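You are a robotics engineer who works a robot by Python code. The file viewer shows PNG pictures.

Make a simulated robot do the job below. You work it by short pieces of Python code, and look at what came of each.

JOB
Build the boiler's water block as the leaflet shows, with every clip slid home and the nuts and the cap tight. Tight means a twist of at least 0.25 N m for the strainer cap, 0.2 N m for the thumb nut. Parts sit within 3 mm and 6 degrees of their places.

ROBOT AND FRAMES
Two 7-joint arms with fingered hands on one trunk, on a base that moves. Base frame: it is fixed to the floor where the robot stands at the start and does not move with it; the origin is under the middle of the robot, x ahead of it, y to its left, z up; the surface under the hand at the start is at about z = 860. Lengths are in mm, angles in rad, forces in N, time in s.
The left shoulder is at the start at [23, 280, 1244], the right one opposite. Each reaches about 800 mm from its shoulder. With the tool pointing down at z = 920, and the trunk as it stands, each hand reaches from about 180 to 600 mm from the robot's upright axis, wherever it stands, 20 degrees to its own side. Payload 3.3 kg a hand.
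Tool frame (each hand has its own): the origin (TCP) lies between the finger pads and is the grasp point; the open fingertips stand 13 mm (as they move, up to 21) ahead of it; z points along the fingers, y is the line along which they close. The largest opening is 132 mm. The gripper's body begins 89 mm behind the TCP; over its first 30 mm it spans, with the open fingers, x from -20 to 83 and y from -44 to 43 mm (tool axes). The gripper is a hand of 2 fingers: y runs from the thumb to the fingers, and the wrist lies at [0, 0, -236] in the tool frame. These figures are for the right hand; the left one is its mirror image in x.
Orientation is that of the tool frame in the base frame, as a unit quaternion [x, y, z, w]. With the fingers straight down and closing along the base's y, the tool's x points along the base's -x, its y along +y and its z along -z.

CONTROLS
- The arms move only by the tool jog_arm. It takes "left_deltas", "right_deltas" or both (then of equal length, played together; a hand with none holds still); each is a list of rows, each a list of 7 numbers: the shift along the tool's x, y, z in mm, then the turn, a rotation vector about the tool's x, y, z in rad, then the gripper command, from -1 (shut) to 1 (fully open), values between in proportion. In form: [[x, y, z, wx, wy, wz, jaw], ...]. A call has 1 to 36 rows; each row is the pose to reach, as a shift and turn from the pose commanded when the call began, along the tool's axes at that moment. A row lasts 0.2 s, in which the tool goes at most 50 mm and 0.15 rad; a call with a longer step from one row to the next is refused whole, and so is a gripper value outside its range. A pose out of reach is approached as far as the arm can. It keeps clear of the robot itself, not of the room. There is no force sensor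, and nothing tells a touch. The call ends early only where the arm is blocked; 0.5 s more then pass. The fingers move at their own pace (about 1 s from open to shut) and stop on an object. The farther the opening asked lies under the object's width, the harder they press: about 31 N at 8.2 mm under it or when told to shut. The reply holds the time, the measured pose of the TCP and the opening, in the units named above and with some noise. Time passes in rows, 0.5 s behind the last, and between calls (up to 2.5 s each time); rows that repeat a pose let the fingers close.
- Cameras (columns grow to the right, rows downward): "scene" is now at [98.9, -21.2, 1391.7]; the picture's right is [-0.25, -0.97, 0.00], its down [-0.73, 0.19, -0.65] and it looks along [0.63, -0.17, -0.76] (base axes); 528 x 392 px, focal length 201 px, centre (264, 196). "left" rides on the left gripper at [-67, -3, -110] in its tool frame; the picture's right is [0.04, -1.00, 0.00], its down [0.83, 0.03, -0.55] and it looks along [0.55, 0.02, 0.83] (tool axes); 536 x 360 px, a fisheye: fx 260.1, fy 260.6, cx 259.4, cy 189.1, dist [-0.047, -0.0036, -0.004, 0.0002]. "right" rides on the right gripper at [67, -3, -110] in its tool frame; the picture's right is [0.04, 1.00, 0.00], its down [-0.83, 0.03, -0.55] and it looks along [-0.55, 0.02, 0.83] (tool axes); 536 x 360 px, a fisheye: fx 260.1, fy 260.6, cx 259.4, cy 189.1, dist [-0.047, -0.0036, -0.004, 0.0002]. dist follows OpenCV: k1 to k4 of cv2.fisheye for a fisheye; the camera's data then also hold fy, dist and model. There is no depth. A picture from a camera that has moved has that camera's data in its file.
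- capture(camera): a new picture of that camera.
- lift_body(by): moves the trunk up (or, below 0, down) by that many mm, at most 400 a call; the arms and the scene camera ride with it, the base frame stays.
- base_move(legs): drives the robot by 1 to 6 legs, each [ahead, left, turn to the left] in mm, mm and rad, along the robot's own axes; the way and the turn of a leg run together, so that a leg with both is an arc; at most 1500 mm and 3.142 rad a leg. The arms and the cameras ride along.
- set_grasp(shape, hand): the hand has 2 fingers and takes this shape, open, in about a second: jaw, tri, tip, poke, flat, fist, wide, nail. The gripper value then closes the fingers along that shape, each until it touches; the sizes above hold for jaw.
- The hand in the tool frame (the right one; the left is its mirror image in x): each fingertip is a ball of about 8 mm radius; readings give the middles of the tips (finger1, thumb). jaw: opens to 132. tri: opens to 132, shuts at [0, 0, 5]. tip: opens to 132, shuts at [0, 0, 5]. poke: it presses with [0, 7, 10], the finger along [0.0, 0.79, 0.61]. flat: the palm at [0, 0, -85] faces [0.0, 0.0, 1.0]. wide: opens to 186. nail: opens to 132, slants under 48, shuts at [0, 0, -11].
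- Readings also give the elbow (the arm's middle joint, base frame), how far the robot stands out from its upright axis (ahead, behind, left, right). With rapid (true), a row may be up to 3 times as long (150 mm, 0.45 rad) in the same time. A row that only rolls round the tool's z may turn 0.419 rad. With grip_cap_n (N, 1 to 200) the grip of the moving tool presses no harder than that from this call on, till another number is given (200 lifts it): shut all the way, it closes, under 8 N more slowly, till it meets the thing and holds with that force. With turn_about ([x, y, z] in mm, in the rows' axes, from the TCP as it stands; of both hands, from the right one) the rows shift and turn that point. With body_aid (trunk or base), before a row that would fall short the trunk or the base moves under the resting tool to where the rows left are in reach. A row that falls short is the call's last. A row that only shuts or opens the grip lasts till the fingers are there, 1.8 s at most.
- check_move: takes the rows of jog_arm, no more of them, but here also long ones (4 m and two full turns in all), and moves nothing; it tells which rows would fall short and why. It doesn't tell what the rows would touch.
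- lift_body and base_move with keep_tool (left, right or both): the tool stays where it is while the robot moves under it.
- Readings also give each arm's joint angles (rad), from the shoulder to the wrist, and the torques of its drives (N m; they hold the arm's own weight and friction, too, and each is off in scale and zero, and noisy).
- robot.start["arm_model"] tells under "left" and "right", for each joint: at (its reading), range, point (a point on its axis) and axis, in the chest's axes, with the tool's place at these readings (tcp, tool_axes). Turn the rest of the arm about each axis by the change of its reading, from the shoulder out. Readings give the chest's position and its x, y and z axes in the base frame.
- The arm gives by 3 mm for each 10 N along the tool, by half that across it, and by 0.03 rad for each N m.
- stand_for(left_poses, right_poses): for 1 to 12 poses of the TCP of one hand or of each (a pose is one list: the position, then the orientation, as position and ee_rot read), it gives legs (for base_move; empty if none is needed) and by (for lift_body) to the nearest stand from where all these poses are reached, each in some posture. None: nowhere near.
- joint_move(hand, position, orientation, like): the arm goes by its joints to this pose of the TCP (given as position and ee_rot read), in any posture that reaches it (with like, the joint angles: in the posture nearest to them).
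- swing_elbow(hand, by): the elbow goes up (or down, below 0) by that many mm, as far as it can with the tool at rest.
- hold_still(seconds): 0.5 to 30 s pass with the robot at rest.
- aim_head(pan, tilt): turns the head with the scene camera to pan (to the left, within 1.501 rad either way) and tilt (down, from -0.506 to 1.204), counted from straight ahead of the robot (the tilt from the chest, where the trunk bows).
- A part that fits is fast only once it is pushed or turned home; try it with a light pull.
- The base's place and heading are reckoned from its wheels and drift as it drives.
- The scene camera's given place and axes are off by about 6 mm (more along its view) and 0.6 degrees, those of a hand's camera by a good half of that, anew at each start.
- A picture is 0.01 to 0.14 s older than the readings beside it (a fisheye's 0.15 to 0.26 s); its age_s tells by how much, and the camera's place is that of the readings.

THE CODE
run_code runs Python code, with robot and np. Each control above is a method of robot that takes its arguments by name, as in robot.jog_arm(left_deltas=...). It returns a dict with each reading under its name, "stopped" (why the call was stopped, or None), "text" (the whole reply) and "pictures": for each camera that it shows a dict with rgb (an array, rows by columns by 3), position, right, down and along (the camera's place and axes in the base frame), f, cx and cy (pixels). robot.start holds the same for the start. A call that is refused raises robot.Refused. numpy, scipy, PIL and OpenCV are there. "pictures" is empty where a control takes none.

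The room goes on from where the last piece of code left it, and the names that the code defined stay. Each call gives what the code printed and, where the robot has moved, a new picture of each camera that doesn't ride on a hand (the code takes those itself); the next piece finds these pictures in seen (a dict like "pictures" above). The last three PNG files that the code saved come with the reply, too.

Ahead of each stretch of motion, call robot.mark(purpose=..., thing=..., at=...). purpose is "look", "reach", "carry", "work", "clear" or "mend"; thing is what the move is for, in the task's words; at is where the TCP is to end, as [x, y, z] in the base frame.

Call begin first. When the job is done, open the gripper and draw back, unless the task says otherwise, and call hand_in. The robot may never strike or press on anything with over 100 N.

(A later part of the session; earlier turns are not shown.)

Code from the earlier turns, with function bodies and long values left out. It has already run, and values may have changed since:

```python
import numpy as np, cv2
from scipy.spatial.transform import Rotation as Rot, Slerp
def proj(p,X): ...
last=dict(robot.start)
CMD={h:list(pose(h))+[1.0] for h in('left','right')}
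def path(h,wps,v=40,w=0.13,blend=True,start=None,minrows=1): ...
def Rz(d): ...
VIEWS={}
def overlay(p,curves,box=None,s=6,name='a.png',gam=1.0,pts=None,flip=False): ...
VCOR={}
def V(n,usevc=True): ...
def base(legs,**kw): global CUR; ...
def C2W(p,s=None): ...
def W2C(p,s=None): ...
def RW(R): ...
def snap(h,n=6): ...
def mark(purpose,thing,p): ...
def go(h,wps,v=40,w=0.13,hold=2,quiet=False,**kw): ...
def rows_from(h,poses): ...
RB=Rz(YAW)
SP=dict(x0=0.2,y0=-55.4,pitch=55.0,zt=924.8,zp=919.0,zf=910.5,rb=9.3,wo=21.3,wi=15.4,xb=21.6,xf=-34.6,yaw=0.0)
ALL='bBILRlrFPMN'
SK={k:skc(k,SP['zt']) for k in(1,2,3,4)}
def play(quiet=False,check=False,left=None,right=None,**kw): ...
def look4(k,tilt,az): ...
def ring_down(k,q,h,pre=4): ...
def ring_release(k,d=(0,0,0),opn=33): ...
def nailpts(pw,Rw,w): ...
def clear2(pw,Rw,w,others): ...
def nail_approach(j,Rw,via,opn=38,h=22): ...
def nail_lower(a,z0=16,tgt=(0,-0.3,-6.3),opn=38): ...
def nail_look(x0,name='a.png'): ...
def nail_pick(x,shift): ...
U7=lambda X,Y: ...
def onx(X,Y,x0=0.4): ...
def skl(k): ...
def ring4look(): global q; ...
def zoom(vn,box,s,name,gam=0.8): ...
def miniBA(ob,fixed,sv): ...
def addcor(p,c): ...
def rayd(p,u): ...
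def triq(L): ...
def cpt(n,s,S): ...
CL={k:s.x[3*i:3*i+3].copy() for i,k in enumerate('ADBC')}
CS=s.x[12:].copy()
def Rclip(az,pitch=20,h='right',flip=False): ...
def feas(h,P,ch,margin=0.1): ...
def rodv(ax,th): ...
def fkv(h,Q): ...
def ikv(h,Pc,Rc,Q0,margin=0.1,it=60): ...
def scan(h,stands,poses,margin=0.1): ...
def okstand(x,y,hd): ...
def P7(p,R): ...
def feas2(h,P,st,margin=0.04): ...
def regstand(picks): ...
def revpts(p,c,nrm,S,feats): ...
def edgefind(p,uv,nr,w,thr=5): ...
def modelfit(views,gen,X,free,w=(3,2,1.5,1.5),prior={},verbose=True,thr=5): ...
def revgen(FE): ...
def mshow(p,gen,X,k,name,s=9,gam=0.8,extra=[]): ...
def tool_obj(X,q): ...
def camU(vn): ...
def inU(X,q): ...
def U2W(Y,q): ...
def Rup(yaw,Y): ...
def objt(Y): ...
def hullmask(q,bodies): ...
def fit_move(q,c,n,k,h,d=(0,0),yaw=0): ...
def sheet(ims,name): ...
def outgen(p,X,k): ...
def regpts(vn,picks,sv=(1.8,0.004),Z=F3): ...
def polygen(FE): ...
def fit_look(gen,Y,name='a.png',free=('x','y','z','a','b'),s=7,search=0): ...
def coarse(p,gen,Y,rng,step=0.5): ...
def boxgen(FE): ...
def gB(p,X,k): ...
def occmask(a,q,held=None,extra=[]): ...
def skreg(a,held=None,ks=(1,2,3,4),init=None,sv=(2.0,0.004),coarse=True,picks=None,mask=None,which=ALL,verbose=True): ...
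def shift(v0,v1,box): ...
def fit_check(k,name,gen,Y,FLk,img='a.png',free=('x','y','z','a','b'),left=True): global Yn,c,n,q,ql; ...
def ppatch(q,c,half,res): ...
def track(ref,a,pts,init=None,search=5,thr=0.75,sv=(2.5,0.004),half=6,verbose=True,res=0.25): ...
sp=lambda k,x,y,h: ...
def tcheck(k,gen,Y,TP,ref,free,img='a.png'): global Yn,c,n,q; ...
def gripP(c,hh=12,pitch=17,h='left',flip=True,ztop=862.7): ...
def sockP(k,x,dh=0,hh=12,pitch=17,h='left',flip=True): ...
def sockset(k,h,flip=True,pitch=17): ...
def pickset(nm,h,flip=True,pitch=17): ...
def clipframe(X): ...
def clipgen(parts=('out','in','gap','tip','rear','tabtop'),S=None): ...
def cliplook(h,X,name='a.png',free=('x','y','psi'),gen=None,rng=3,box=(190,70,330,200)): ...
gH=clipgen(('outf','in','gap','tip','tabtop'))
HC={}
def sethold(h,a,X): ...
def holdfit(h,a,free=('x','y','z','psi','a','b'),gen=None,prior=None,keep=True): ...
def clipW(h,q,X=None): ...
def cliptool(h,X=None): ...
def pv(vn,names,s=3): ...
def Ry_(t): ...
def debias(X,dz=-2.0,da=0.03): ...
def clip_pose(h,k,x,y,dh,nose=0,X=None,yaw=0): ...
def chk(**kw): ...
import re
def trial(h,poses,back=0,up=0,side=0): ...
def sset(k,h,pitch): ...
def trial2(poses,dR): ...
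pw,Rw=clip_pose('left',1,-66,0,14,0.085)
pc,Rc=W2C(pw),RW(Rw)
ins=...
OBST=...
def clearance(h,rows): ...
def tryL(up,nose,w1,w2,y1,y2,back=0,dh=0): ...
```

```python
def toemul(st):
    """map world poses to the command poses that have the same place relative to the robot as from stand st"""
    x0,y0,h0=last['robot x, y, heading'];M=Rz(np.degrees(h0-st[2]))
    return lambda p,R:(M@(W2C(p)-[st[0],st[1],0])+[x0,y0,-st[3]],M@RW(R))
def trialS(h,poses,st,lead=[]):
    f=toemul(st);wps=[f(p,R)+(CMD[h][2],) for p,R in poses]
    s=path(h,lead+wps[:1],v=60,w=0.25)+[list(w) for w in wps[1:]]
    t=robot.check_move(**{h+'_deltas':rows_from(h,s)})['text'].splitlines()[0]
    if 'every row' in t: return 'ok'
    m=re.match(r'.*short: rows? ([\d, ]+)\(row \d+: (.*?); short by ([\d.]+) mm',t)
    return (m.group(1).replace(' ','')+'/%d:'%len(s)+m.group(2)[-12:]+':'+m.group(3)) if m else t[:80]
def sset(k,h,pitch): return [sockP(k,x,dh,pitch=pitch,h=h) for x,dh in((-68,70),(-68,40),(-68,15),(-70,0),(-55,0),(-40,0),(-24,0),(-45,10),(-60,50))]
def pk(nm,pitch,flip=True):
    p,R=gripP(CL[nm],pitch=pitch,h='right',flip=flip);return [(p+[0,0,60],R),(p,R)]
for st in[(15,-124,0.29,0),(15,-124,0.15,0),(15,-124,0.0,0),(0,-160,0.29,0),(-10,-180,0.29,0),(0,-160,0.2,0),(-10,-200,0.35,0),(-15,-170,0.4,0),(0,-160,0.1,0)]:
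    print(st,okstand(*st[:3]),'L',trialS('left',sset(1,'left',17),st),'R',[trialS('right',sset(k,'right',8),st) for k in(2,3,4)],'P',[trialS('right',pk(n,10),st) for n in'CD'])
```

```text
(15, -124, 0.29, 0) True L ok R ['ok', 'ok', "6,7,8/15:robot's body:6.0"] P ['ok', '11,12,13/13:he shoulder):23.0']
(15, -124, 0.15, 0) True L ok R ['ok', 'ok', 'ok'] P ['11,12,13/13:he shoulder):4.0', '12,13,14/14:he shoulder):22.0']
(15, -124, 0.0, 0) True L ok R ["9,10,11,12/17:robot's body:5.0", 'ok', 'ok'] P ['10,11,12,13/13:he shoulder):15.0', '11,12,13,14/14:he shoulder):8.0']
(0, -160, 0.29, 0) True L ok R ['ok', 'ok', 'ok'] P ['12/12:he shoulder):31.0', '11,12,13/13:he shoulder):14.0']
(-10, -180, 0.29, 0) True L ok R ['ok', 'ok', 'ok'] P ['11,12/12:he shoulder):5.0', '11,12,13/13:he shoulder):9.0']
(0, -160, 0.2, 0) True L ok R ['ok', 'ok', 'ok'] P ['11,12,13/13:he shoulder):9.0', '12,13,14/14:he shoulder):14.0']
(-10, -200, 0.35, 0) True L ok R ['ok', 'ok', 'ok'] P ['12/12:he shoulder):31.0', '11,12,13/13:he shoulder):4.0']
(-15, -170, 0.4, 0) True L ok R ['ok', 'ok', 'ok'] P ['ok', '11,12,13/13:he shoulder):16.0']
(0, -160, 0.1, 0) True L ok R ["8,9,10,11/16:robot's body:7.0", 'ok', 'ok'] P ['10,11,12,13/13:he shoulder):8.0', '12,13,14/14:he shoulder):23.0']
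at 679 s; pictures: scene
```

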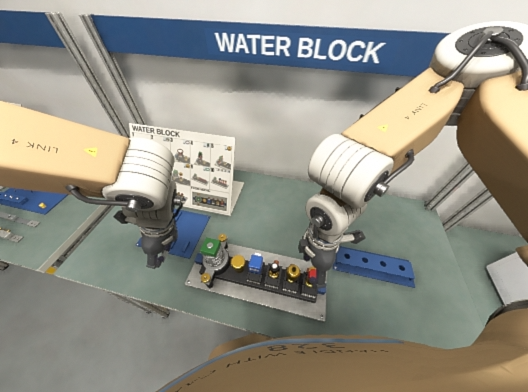

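```python
def Lpath(st,nose=0.07,dy=0):
    f=toemul(st);pw,Rw=clip_pose('left',1,-66,dy,14,nose)
    wps=[f(np.array(p,float),R)+(-1,) for p,R in(((305,30,1050),Rclip(30,15,'left',True)),((286,-55,1015),Rclip(0,16,'left',True)),(pw+[0,2,18],Rw),(pw,Rw))]
    s=path('left',wps,v=32,w=0.14)+[list(f(clip_pose('left',1,x,dy,d_,nose)[0],Rw))+[-1] for x,d_ in((-66,7),(-70,0),(-66,0),(-55,0),(-45,0),(-35,0),(-24,0),(-40,8),(-55,40))]
    t=robot.check_move(left_deltas=rows_from('left',s))['text'].splitlines()[0];return 'ok' if 'every row' in t else 'X'
def sset2(k,h,pitch,flip): return [sockP(k,x,dh,pitch=pitch,h=h,flip=flip) for x,dh in((-68,70),(-68,40),(-68,15),(-70,0),(-55,0),(-40,0),(-24,0),(-45,10),(-60,50))]
for st in[(0,-165,0.29),(5,-180,0.29),(0,-165,0.36),(10,-200,0.36),(-10,-190,0.42)]:
  for up in(0,-40):
    S_=st+(up,)
    print(S_,okstand(*st),'L',[Lpath(S_,n_,dy) for n_,dy in((0.07,0),(0.03,-8),(0.1,-8))],'R',[trialS('right',sset(k,'right',8),S_) for k in(2,3,4)],'P',[trialS('right',pk(n,10),S_) for n in'CD'],'nf',trialS('right',pk('D',8,False),S_),[trialS('right',sset2(k,'right',8,False),S_) for k in(3,4)])
```

```text
(0, -165, 0.29, 0) True L ['ok', 'ok', 'ok'] R ['ok', 'ok', 'ok'] P ['12/12:he shoulder):35.0', '11,12,13/13:he shoulder):12.0'] nf ok ['ok', 'ok']
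(0, -165, 0.29, -40) True L ['ok', 'ok', 'ok'] R ['ok', 'ok', 'ok'] P ['ok', '11,12,13/13:he shoulder):14.0'] nf ok ['ok', 'ok']
(5, -180, 0.29, 0) True L ['ok', 'ok', 'ok'] R ['ok', 'ok', 'ok'] P ['12/12:he shoulder):29.0', '11,12,13/13:he shoulder):7.0'] nf ok ['ok', 'ok']
(5, -180, 0.29, -40) True L ['ok', 'ok', 'ok'] R ['ok', 'ok', 'ok'] P ['ok', '11,12,13/13:he shoulder):9.0'] nf ok ['ok', 'ok']
(0, -165, 0.36, 0) True L ['ok', 'ok', 'ok'] R ['ok', 'ok', 'ok'] P ['ok', '11,12,13/13:he shoulder):14.0'] nf ok ['ok', 'ok']
(0, -165, 0.36, -40) True L ['ok', 'ok', 'ok'] R ['ok', 'ok', 'ok'] P ['ok', '11,12,13/13:he shoulder):16.0'] nf ok ['ok', "8,9,10/18:robot's body:5.0"]
(10, -200, 0.36, 0) True L ['ok', 'ok', 'ok'] R ['ok', 'ok', 'ok'] P ['ok', '12,13/13:he shoulder):11.0'] nf ok ['ok', 'ok']
(10, -200, 0.36, -40) True L ['ok', 'ok', 'ok'] R ['ok', 'ok', 'ok'] P ['ok', '11,12,13/13:he shoulder):4.0'] nf ok ['ok', 'ok']
(-10, -190, 0.42, 0) True L ['ok', 'ok', 'ok'] R ['ok', 'ok', 'ok'] P ['ok', '11,12,13/13:he shoulder):10.0'] nf ok ['ok', 'ok']
(-10, -190, 0.42, -40) True L ['ok', 'ok', 'ok'] R ['ok', 'ok', 'ok'] P ['ok', '11,12,13/13:he shoulder):12.0'] nf ok ['ok', 'ok']
at 679 s; pictures: scene
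```

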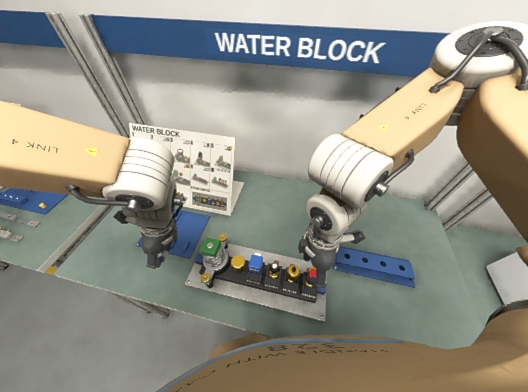

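```python
x0,y0,h0=last['robot x, y, heading'];th=0.36-h0;d=Rz(-np.degrees(h0+th/2))@np.array([8-x0,-188-y0,0])
mark('carry','clip',[309,96,1045])
base([[float(d[0]),float(d[1]),float(th)]])
aL=snap('left');aR=snap('right')
qh,Xh=holdfit('left',aL)
pv(aL,['scrFL','scrNL','studN','studF']).save('a.png');pv(aR,['scrFR','scrNR','studN','studF']).save('b.png')
```

```text
t 680.4 stopped None base [11.1, -185.7, 0.356] stand 5 L [306.9, 93.3, 1046.0] R [302.8, -269.7, 1044.3] chest [16.7, -185.6, 1369.1]
pic-reading [ 0.7  1.1 -1.1]
L271
pic-reading [0.3 1.3 1.3]
R272
{'x': 538.3, 'y': 38.7, 'z': 865.31, 'psi': 187.31, 'a': -0.11, 'b': -0.013} n [73] med 0.2
L271 {'scrFL': (np.float64(463.5), np.float64(687.5999999999999)), 'scrNL': (np.float64(807.0), np.float64(731.7)), 'studN': (np.float64(801.3000000000001), np.float64(504.29999999999995)), 'studF': (np.float64(429.90000000000003), np.float64(477.29999999999995))}
R272 {'scrFR': (np.float64(1005.5999999999999), np.float64(925.5)), 'scrNR': (np.float64(653.0999999999999), np.float64(760.2)), 'studN': (np.float64(995.4000000000001), np.float64(145.80000000000007)), 'studF': (np.float64(1224.3000000000002), np.float64(226.80000000000007))}
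at 680 s; pictures: scene, a.png, b.png
```

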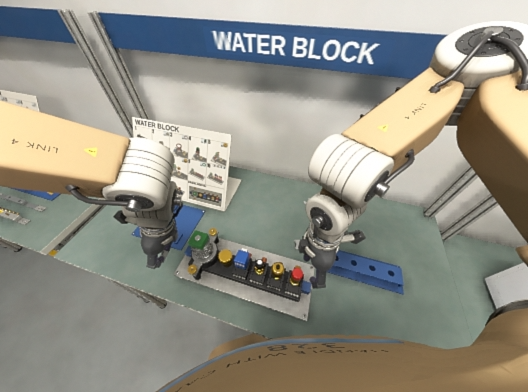

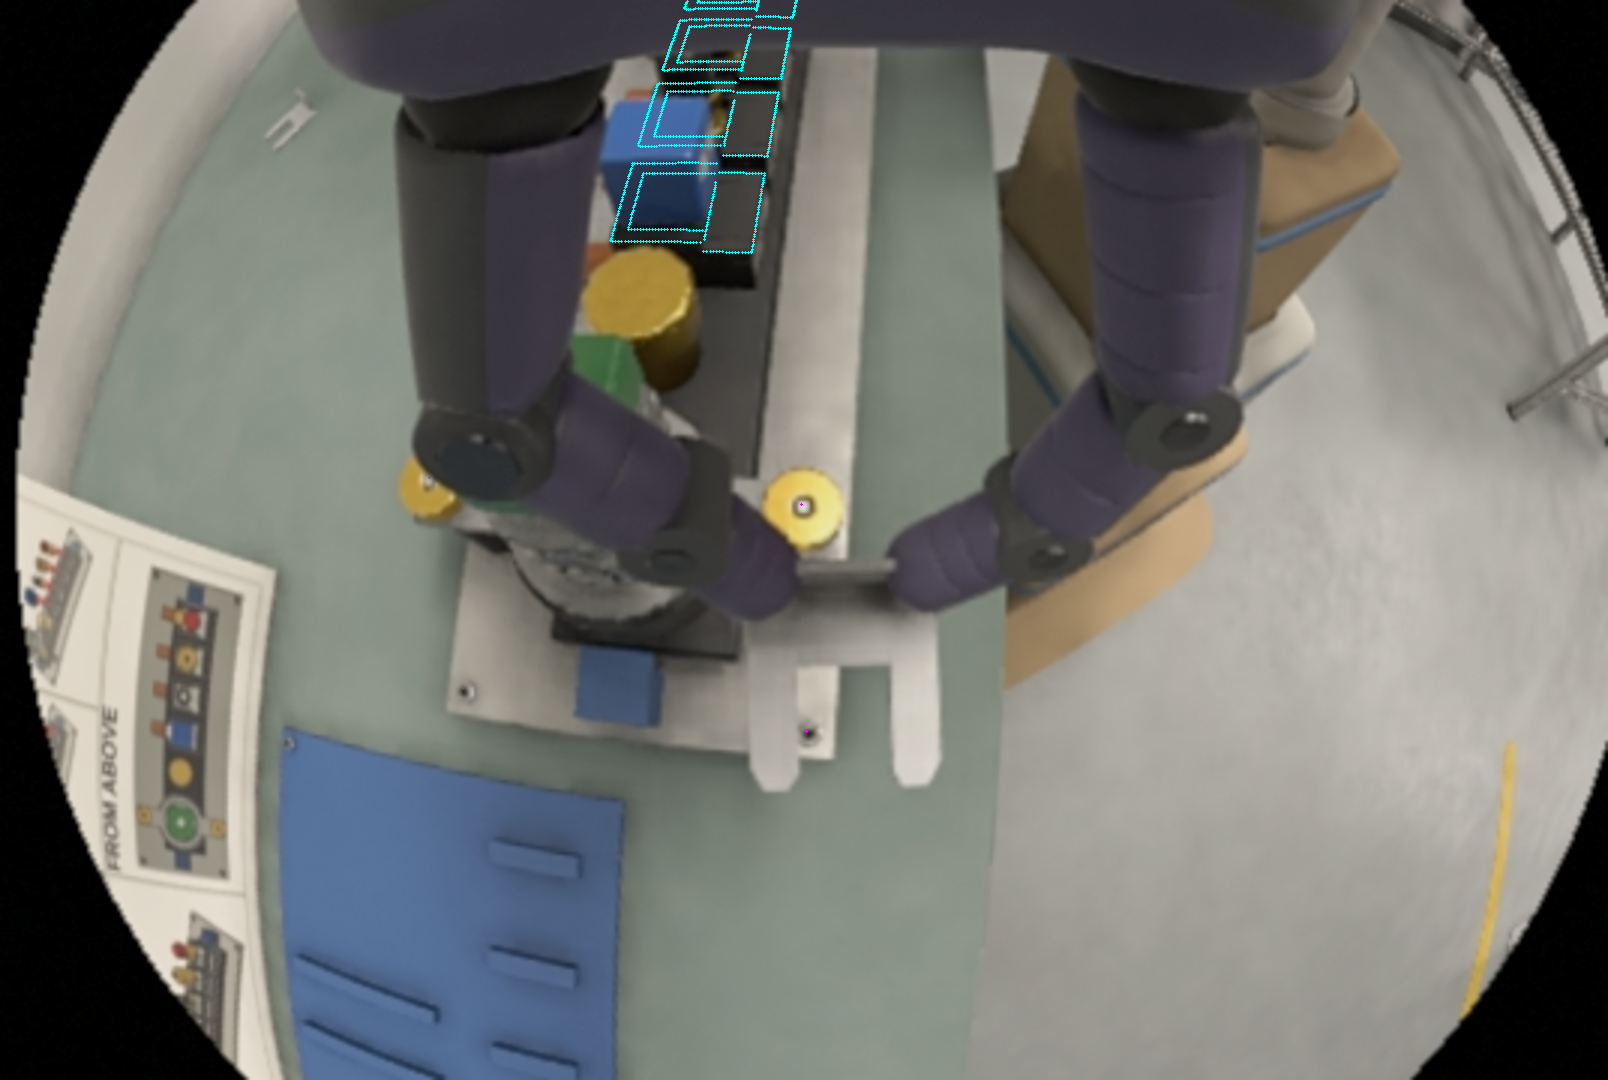

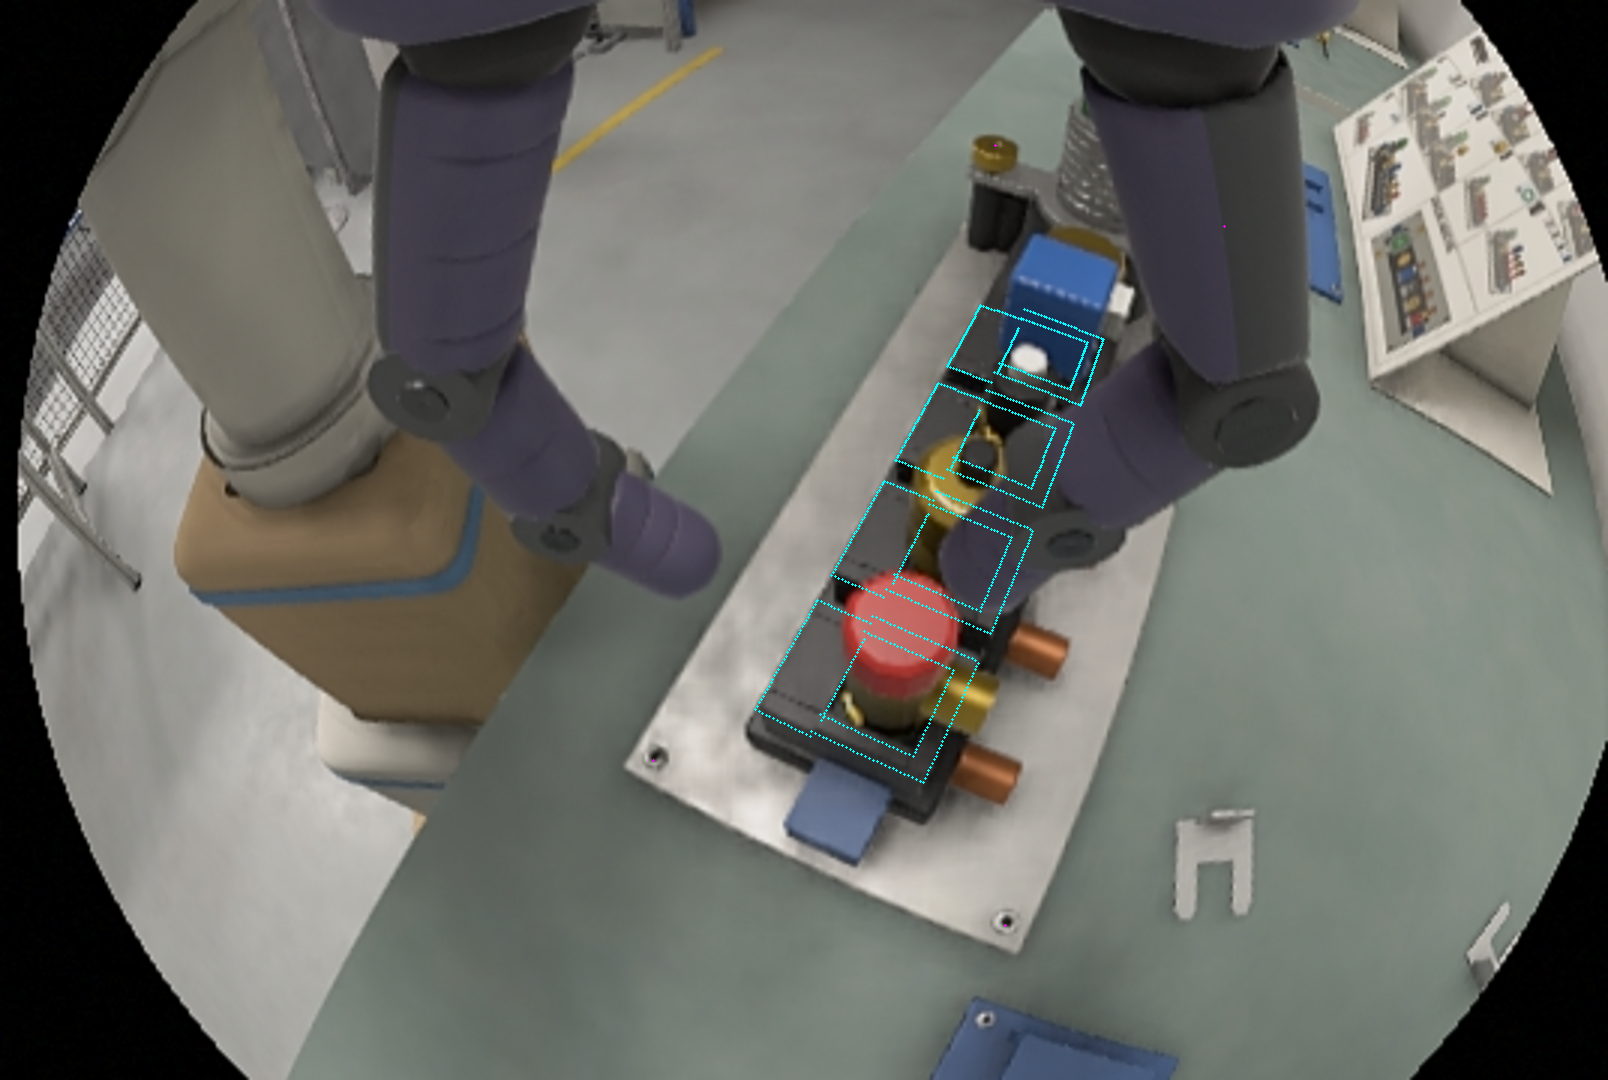

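```python
regstand({('L271','scrFL'):(465,691),('L271','studN'):(802,506),('L271','scrNL'):(809,734),('L271','studF'):(429,481),('R272','scrNR'):(655,756),('R272','scrFR'):(1006,921),('R272','studN'):(994,146)})
pw,Rw=clip_pose('left',1,-66,0,14,0.055);print(np.degrees(np.arcsin((Rw[:,2]@RB)[0])));pc,Rc=W2C(pw),RW(Rw)
ins=[[W2C(clip_pose('left',1,x,0,dh,0.055)[0]),Rc,-1] for x,dh in((-66,7),(-66,0),(-55,0),(-45,0),(-35,0),(-26,0),(-40,8),(-55,40))]
s=path('left',[(np.array([292,25,1048.]),RW(Rclip(35,16,'left',True)),-1),(np.array([280,-55,1012.]),RW(Rclip(-2,17,'left',True)),-1),(pc+[-2,2,18],Rc,-1),(pc,Rc,-1)],v=32,w=0.14)
print(len(s),clearance('left',s[:-4]));r=chk(left=s+ins);assert 'every row' in r['text']
mark('carry','clip',pc)
play(left=s+[s[-1]]*3)
aL=snap('left');aR=snap('right');qh,Xh=holdfit('left',aL,keep=False)
ql=V(aL);qr=V(aR)
def clipline(o,F):
    W,g,b,L,L1,c,t,T,H=CS;P=[(0,-W,0),(L1,-W,0),(L,-W+c,0),(L,-g-c,0),(L1,-g,0),(b,-g,0),(b,g,0),(L1,g,0),(L,g+c,0),(L,W-c,0),(L1,W,0),(0,W,0),(0,-W,0)];T_=[(0,-T,0),(0,-T,H),(0,T,H),(0,T,0)]
    return o+np.vstack([np.linspace(a,b,max(2,int(np.linalg.norm(np.subtract(a,b))/2.2))) for Q in(P,T_) for a,b in zip(Q[:-1],Q[1:])])@F.T
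o,F=clipW('left',ql,debias(HC['left']['X']));print((o-SK[1])@RB,(RB.T@F).round(3))
u=proj(qr,sp(1,-40,0,0)[None])[0].astype(int)
sheet([overlay(ql,[proj(ql,clipline(o,F)),proj(ql,np.vstack([skl(j) for j in(1,2)]))],box=(170,30,350,200),s=6,name=None,flip=True,gam=0.6),overlay(qr,[proj(qr,clipline(o,F)),proj(qr,skl(1)[::2])],box=(u[0]-35,u[1]-40,u[0]+35,u[1]+40),s=12,name=None,flip=True,gam=0.6)],'a.png')
```

```text
stand [-0.546  0.03  -0.006] -> [-0.666 -0.751 -0.008]
L271 [-0.3  0.5 -0.3] [ 0.6 -0.7 -1.5] {'scrFL': 0.2, 'studN': 0.2, 'scrNL': 0.1, 'studF': 0.2}
R272 [ 0.3 -0.5  0.7] [ 0.7 -0.5  0.6] {'scrNR': 0.2, 'scrFR': 0.1, 'studN': 0.2}
18.520712999747182
15 18.3513900820749
every row is in reach
t=684.1 stopped=None
 left p=[282.5 -75.2 949.5] err=[-0.2  0.4  0.3] rot_err=[-0.     0.     0.001] w=15.9 q=[ 1.59 -0.18 -2.12  1.91 -1.01 -0.49 -1.66]
pic-reading [ 1.1 -1.7  0.4]
L273
pic-reading [0.4 1.3 1.3]
R274
{'x': 538.48, 'y': 38.54, 'z': 865.18, 'psi': 186.78, 'a': -0.119, 'b': -0.016} n [75] med 0.1
[-65.52   -0.387  10.347] [[ 0.999 -0.002  0.054]
 [ 0.001  1.     0.   ]
 [-0.054 -0.     0.999]]
at 684 s; pictures: scene, a.png
```

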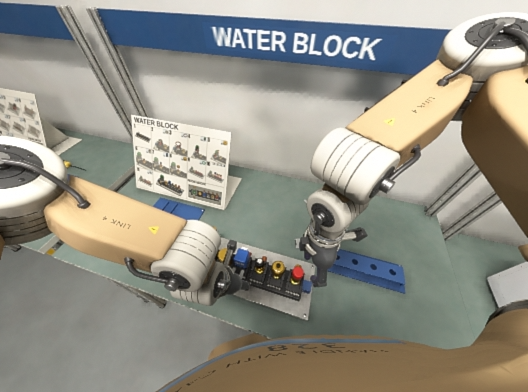

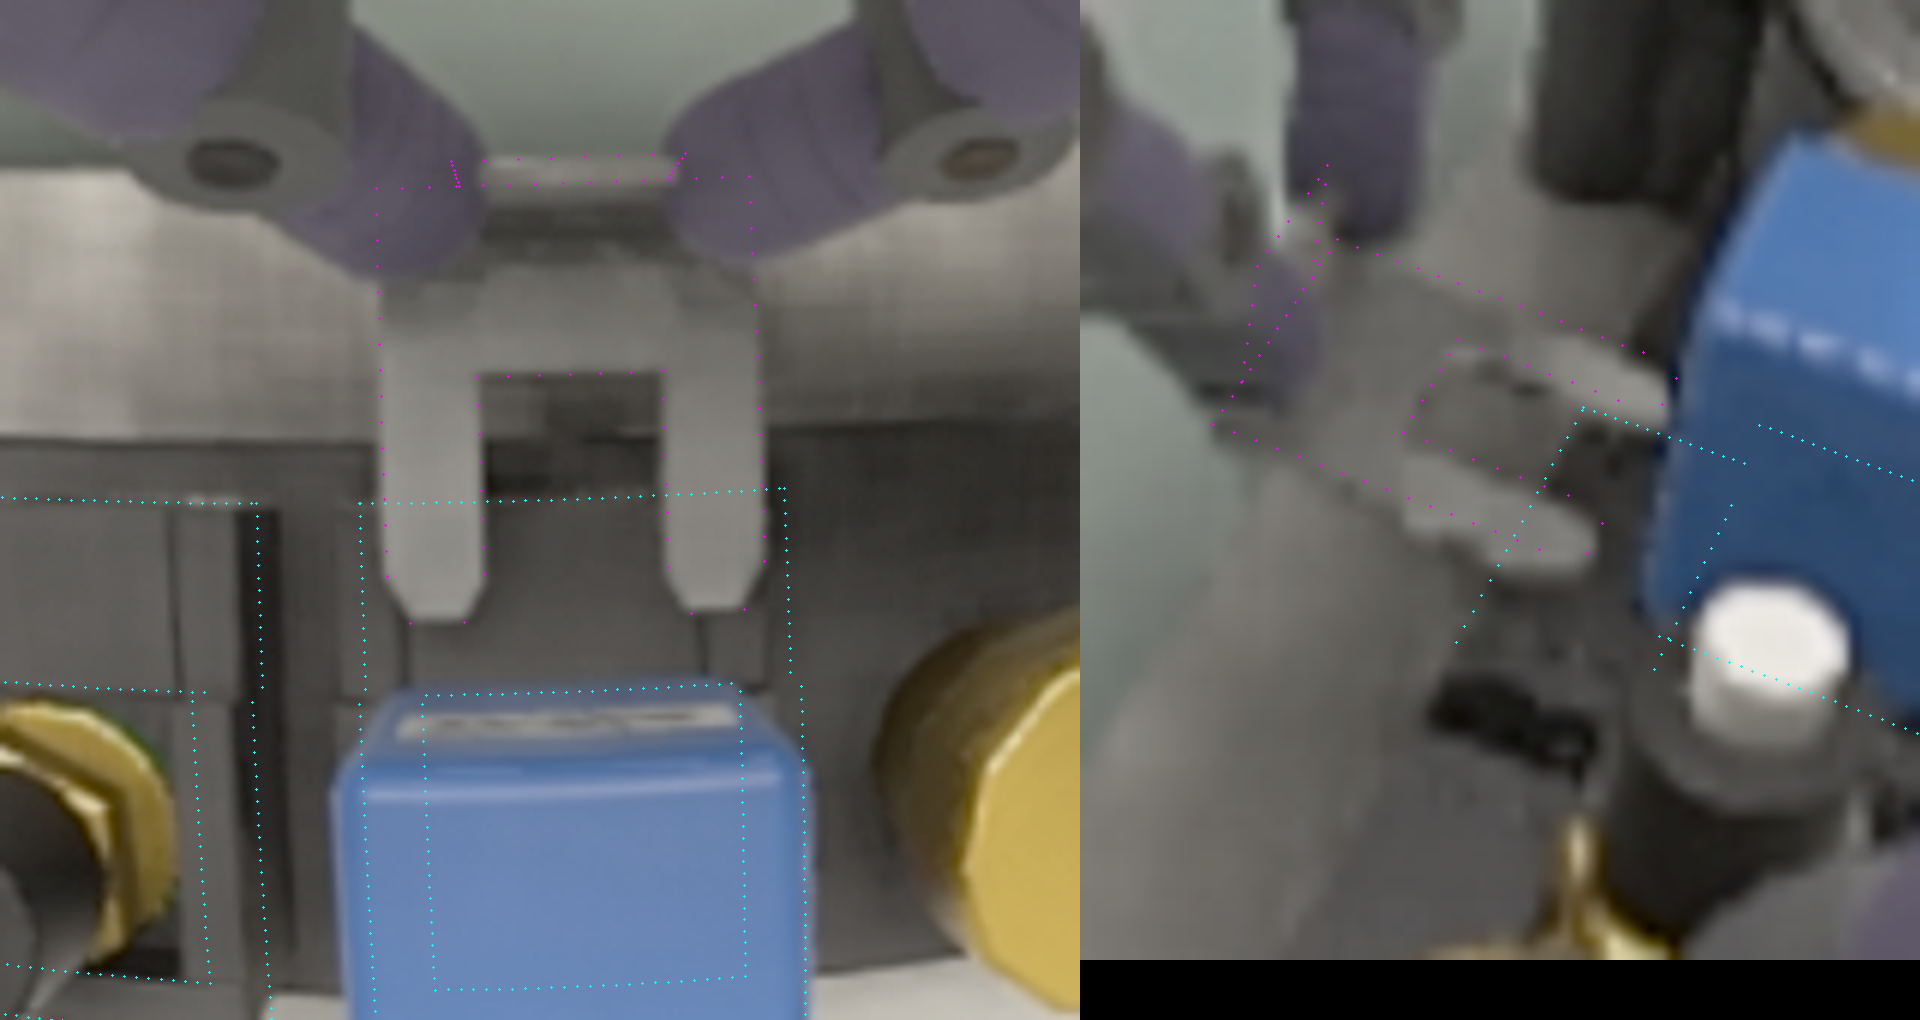

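```python
print(ALL, SP)
def clipmask(h):
    def m(q):
        o,F=clipW(h,q);W,g,b,L,L1,c,t,T,H=CS;P=np.array([(0,-W,0),(L1,-W,0),(L,-W+c,0),(L,-g-c,0),(L1,-g,0),(b,-g,0),(b,g,0),(L1,g,0),(L,g+c,0),(L,W-c,0),(L1,W,0),(0,W,0)])
        M=np.zeros((360,536),np.uint8);cv2.fillPoly(M,[proj(q,o+P@F.T).round().astype(np.int32)],1);return M
    return m
ql=skreg(aL,None,mask=clipmask('left'))
qr=skreg(aR,None,init=VCOR['R272'],coarse=False)
HC['left']['X']=Xh
o,F=clipW('left',ql,debias(HC['left']['X']));print((o-SK[1])@RB,(RB.T@F).round(3))
sheet([overlay(ql,[proj(ql,clipline(o,F)),proj(ql,np.vstack([skl(j) for j in(1,2,3)]))],box=(200,50,400,170),s=9,name=None,flip=True,gam=0.6)],'a.png')
sheet([overlay(qr,[proj(qr,clipline(o,F)),proj(qr,np.vstack([skl(j)[::2] for j in(1,2)]))],box=(u[0]-35,u[1]-50,u[0]+45,u[1]+30),s=12,name=None,flip=True,gam=0.6)],'b.png')
```

```text
bBILRlrFPMN {'x0': np.float64(-0.05414384967449205), 'y0': np.float64(-55.67542876903396), 'pitch': np.float64(54.19660108742324), 'zt': np.float64(923.6471930974215), 'zp': np.float64(917.421414247986), 'zf': np.float64(909.7317452343306), 'rb': np.float64(9.710844829651322), 'wo': np.float64(21.73779829796348), 'wi': np.float64(15.633936525318811), 'xb': np.float64(21.82086432371858), 'xf': np.float64(-35.80651984899671), 'yaw': np.float64(-0.001875991709335736)}
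L273 [ 0.1  2.1 -0. ] [1.9 0.1 0.3] n 74 med 0.22 
R274 [ 0.4  0.7 -0. ] [ 1.6 -0.8  1.5] n 52 med 0.19 
[-66.068   2.164  10.212] [[ 0.998  0.007  0.064]
 [-0.007  1.     0.   ]
 [-0.064 -0.001  0.998]]
at 684 s; pictures: a.png, b.png
```

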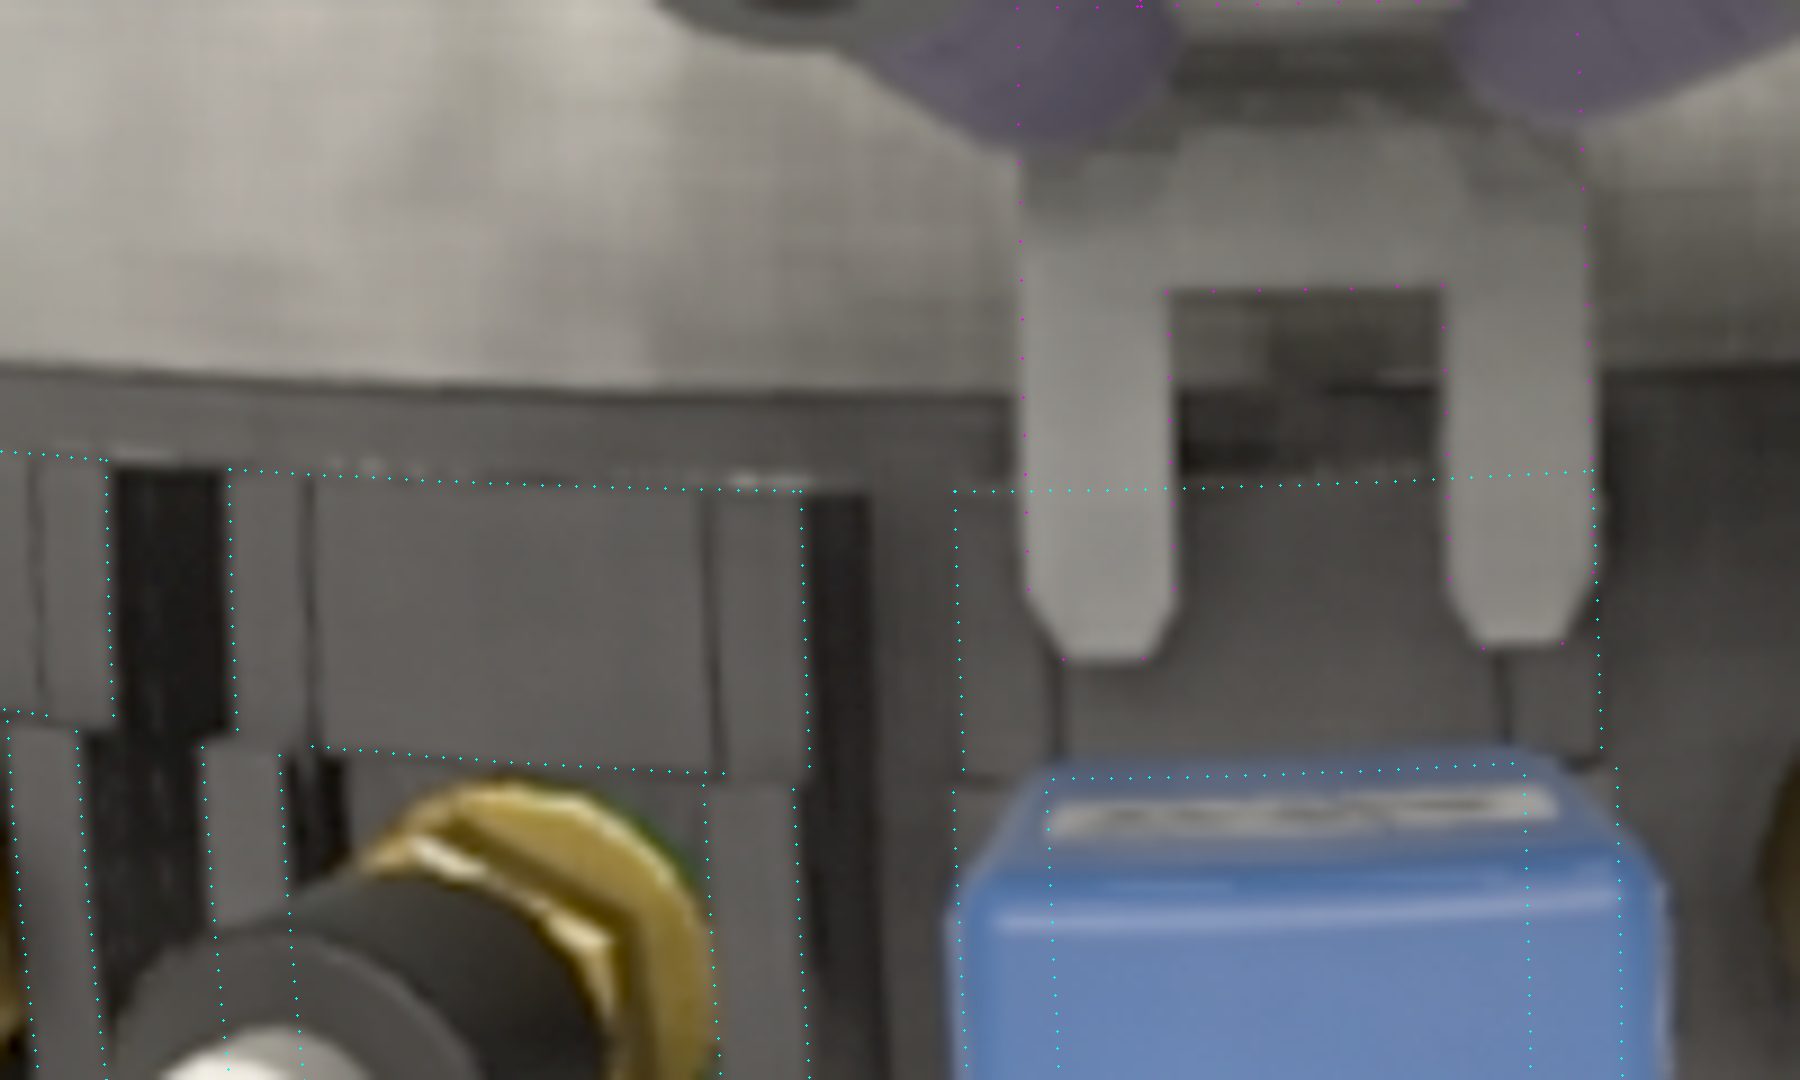

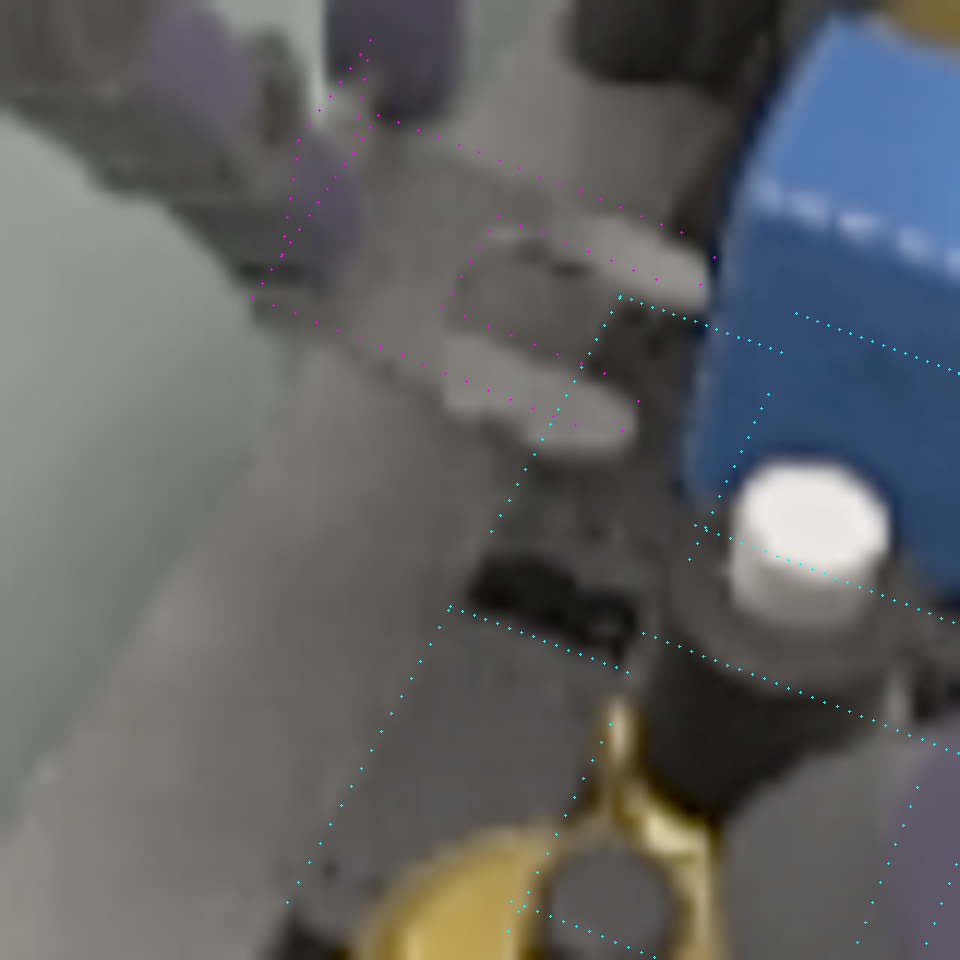

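```python
def XfromF(o,F): n=F[:,2];return dict(x=o[0],y=o[1],z=o[2],psi=np.degrees(np.arctan2(F[1,0],F[0,0])),a=n[0]/n[2],b=n[1]/n[2])
def Xrep(X,k):
    o,F=clipframe(X);G=RB.T@F;print('rear',((o-SK[k])@RB-[0,0,-4.2]).round(1),'tip',((o+F[:,0]*40.9-SK[k])@RB-[0,0,-4.2]).round(1),'yaw %.1f nose %.3f roll %.3f'%(np.degrees(G[1,0]),-G[2,0],G[2,1]))
gR=clipgen(('in','tip','outf'))
g2=lambda p,X,k:(gH,gR)[k](p,X,k)
XW=XfromF(o,F);XW['z']-=1.5
XW=modelfit([ql,qr],g2,XW,['x','y','z','psi','a','b'],w=(2,1.5,1.5),prior={'a':(XW['a'],0.03),'b':(XW['b'],0.02)});Xrep(XW,1)
o,F=clipframe(XW)
sheet([overlay(qr,[proj(qr,gR(qr,XW,0)[0]),proj(qr,np.vstack([skl(j)[::2] for j in(1,2)]))],box=(u[0]-25,u[1]-20,u[0]+35,u[1]+25),s=14,name=None,flip=True,gam=0.6)],'b.png')
Bc=RW(RB)
```

```text
{'x': 283.44, 'y': -75.66, 'z': 932.59, 'psi': -12.43, 'a': 0.059, 'b': -0.012} n [76, 55] med 0.4
rear [-66.2   2.1  13.1] tip [-25.4   1.9  10.7] yaw -0.3 nose 0.060 roll -0.001
at 684 s; pictures: b.png
```

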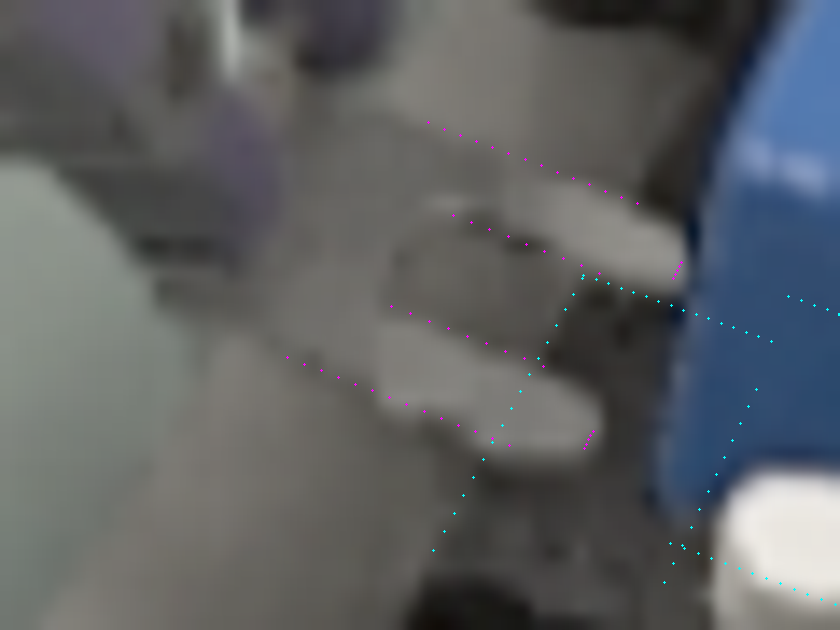

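```python
p=CMD['left'][0]+Bc@[2,-2.1,-12.0];Rc=CMD['left'][1]
go('left',[(p+[0,0,5],Rc,-1),(p,Rc,-1)],v=4,hold=3)
LV={'left':aL,'right':aR}
def clipcheck(h,k,img='a.png',other=True,box=(190,50,380,170),s=6,ks=(1,2,3,4),coarse=False,gen=None):
    global ql,qr,o,F
    oh='right' if h=='left' else 'left'
    a=snap(h);qh,Xh=holdfit(h,a,gen=gen)
    ql=skreg(a,None,init=VCOR[LV[h]],coarse=coarse,mask=clipmask(h),ks=ks);LV[h]=a
    o,F=clipW(h,ql,debias(HC[h]['X'],*DB[h]));Xrep(XfromF(o,F),k)
    ims=[overlay(ql,[proj(ql,clipline(o,F)),proj(ql,np.vstack([skl(j) for j in(1,2,3,4)]))],box=box,s=s,name=None,flip=True,gam=0.6)]
    if other:
        b=snap(oh);qr=dict(V(LV[oh]));qr['rgb']=VIEWS[b]['rgb'];qr.pop('_f',None);u=proj(qr,sp(k,-35,0,0)[None])[0].astype(int)
        ims.append(overlay(qr,[proj(qr,clipline(o,F)),proj(qr,skl(k)[::2])],box=(u[0]-27,u[1]-28,u[0]+33,u[1]+28),s=13,name=None,flip=True,gam=0.6))
    sheet(ims,img)
DB={'left':(-3.2,0.03)}
clipcheck('left',1)
```

```text
t=686.0 stopped=None
 left p=[283.6 -78.3 937.1] err=[-0.6 -0.3 -0.1] rot_err=[-0.     0.     0.003] w=15.9 q=[ 1.5  -0.16 -2.1   1.85 -1.03 -0.53 -1.73]
pic-reading [ 1.9 -0.1 -0.8]
L275
{'x': 536.78, 'y': 38.13, 'z': 866.22, 'psi': 186.95, 'a': -0.007, 'b': -0.014} n [76] med 0.1
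L275 [-0.4  2.5 -0.3] [ 3.6  0.6 -0.3] n 72 med 0.28 
rear [-63.    0.9   1.1] tip [-22.1   0.7   3. ] yaw -0.2 nose -0.047 roll -0.010
pic-reading [0.3 1.2 1.3]
R276
at 686 s; pictures: scene, a.png
```

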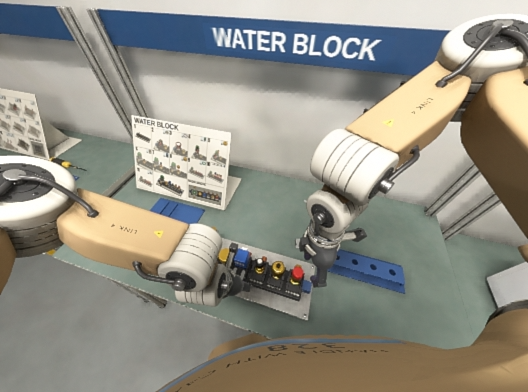

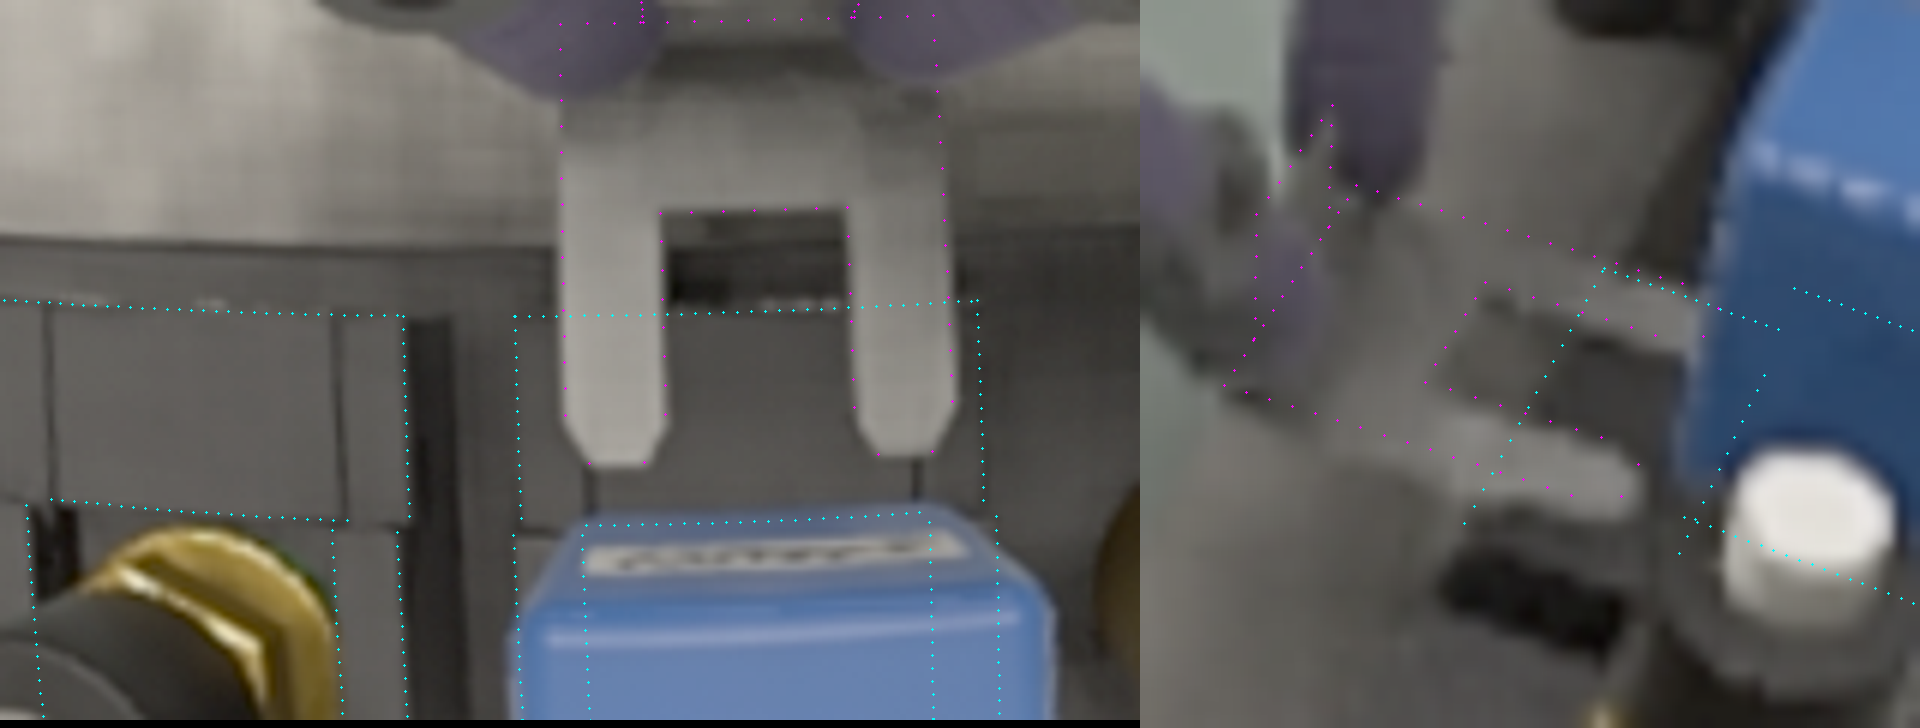

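```python
piv=W2C(sp(1,-35.8,0,-6.3));M=Rot.from_rotvec(Bc[:,1]*0.095).as_matrix()
p0,R0=CMD['left'][0].copy(),CMD['left'][1].copy()
p=piv+M@(p0-piv)+Bc@[1.5,-0.9,0];R=M@R0;print((p-p0)@Bc)
mark('work','clip',p+Bc@[33,0,0])
go('left',[(p,R,-1)],v=3,w=0.035,hold=3)
clipcheck('left',1)
```

```text
[ 3.508 -0.9    2.599]
t=687.7 stopped=None
 left p=[288.3 -79.5 940.5] err=[0.9 0.1 0.7] rot_err=[ 0.001 -0.003  0.005] w=15.9 q=[ 1.52 -0.18 -2.07  1.76 -1.05 -0.37 -1.79]
pic-reading [ 0.1  0.4 -1.3]
L277
{'x': 536.68, 'y': 38.31, 'z': 866.21, 'psi': 187.27, 'a': -0.002, 'b': -0.009} n [74] med 0.13
L277 [-0.3  2.4 -1.1] [2.5 1.2 0.3] n 64 med 0.25 
rear [-60.5   0.3   3.2] tip [-19.7   0.4   1.6] yaw 0.2 nose 0.041 roll -0.005
pic-reading [0.3 1.3 1.3]
R278
at 688 s; pictures: scene, a.png
```

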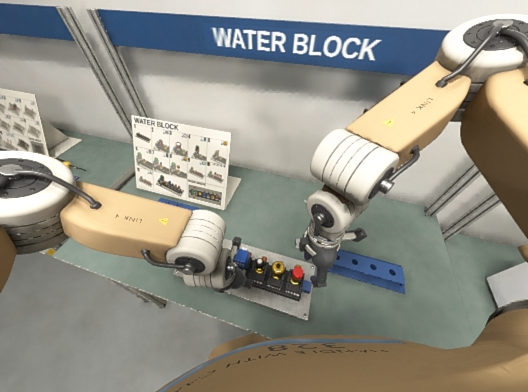

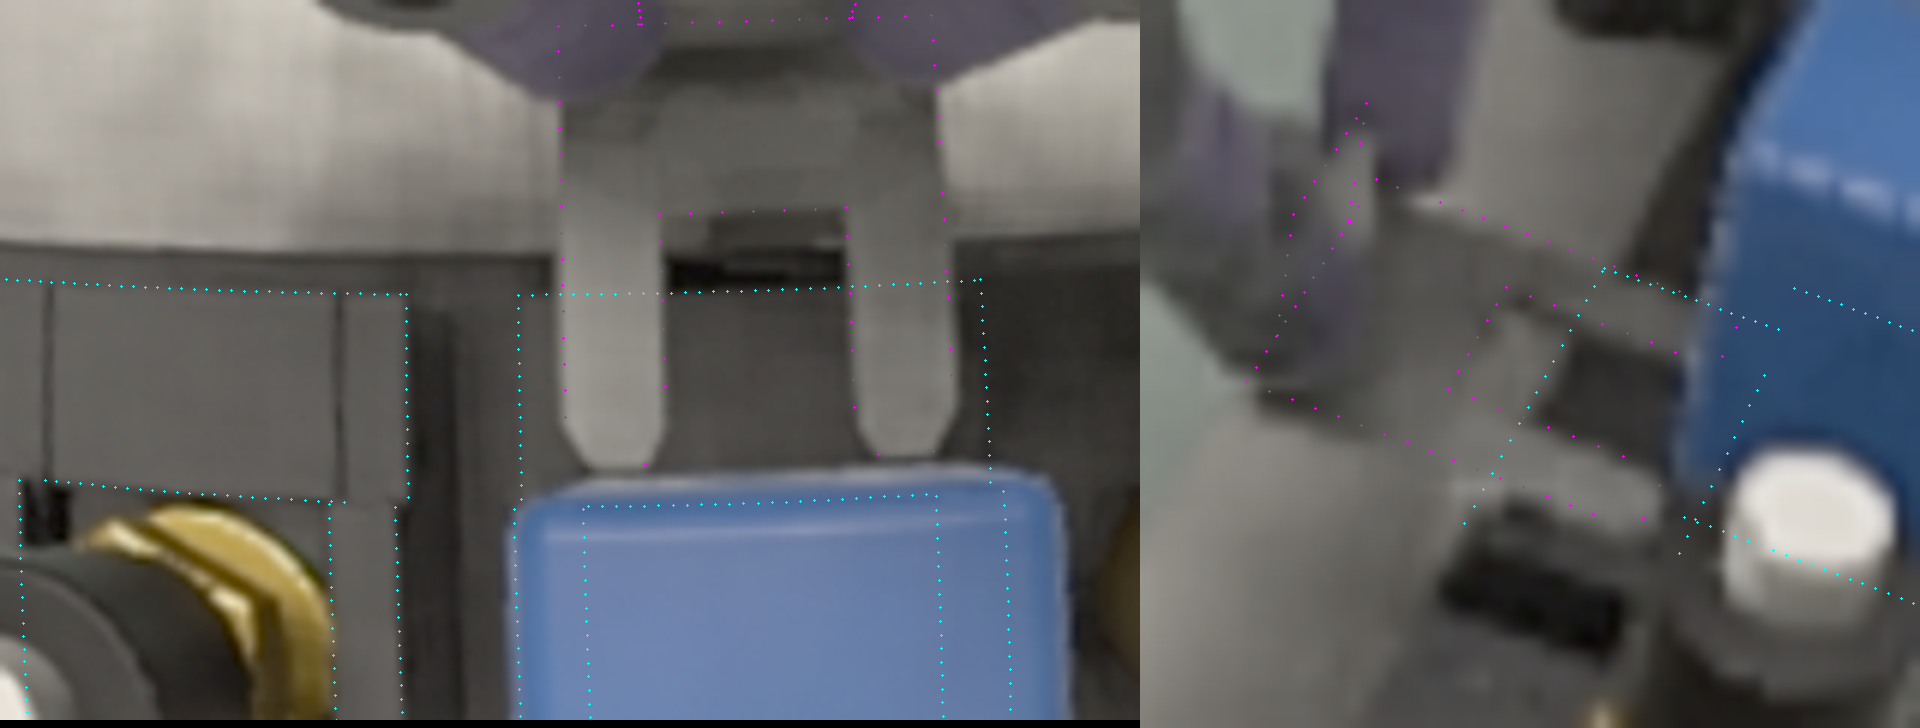

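```python
DB['left']=(-5.0,0.03)
p0,R0=CMD['left'][0].copy(),CMD['left'][1].copy()
rows=[[p0+Bc@[x,-0.2,z],R0,-1] for x,z in((1.5,-0.4),(4,-0.7),(7,-0.8),(10.5,-0.8),(14,-0.8),(14,-0.8),(14,-0.8))]
play(left=rows)
gB=clipgen(('gap','tabtop'))
def clipgen2(x1):
    S=CS.copy();S[4]=x1;g1=clipgen(('out','gap','tabtop'),S);return g1
clipcheck('left',1,gen=clipgen2(22))
```

```text
t=689.2 stopped=None
 left p=[301.1 -81.8 938.2] err=[-0.   0.9 -0.8] rot_err=[ 0.002 -0.001  0.003] w=16.0 q=[ 1.52 -0.19 -2.06  1.69 -1.04 -0.34 -1.83]
pic-reading [ 0.1 -0.2 -0.4]
L279
{'x': 536.4, 'y': 38.12, 'z': 866.37, 'psi': 187.68, 'a': 0.028, 'b': -0.009} n [41] med 0.16
L279 [-0.   2.1 -0.7] [1.  1.5 1. ] n 60 med 0.2 
rear [-47.    0.    0.2] tip [-6.1  0.5 -0.3] yaw 0.6 nose 0.012 roll -0.009
pic-reading [0.3 1.2 1.3]
R280
at 689 s; pictures: scene, a.png
```

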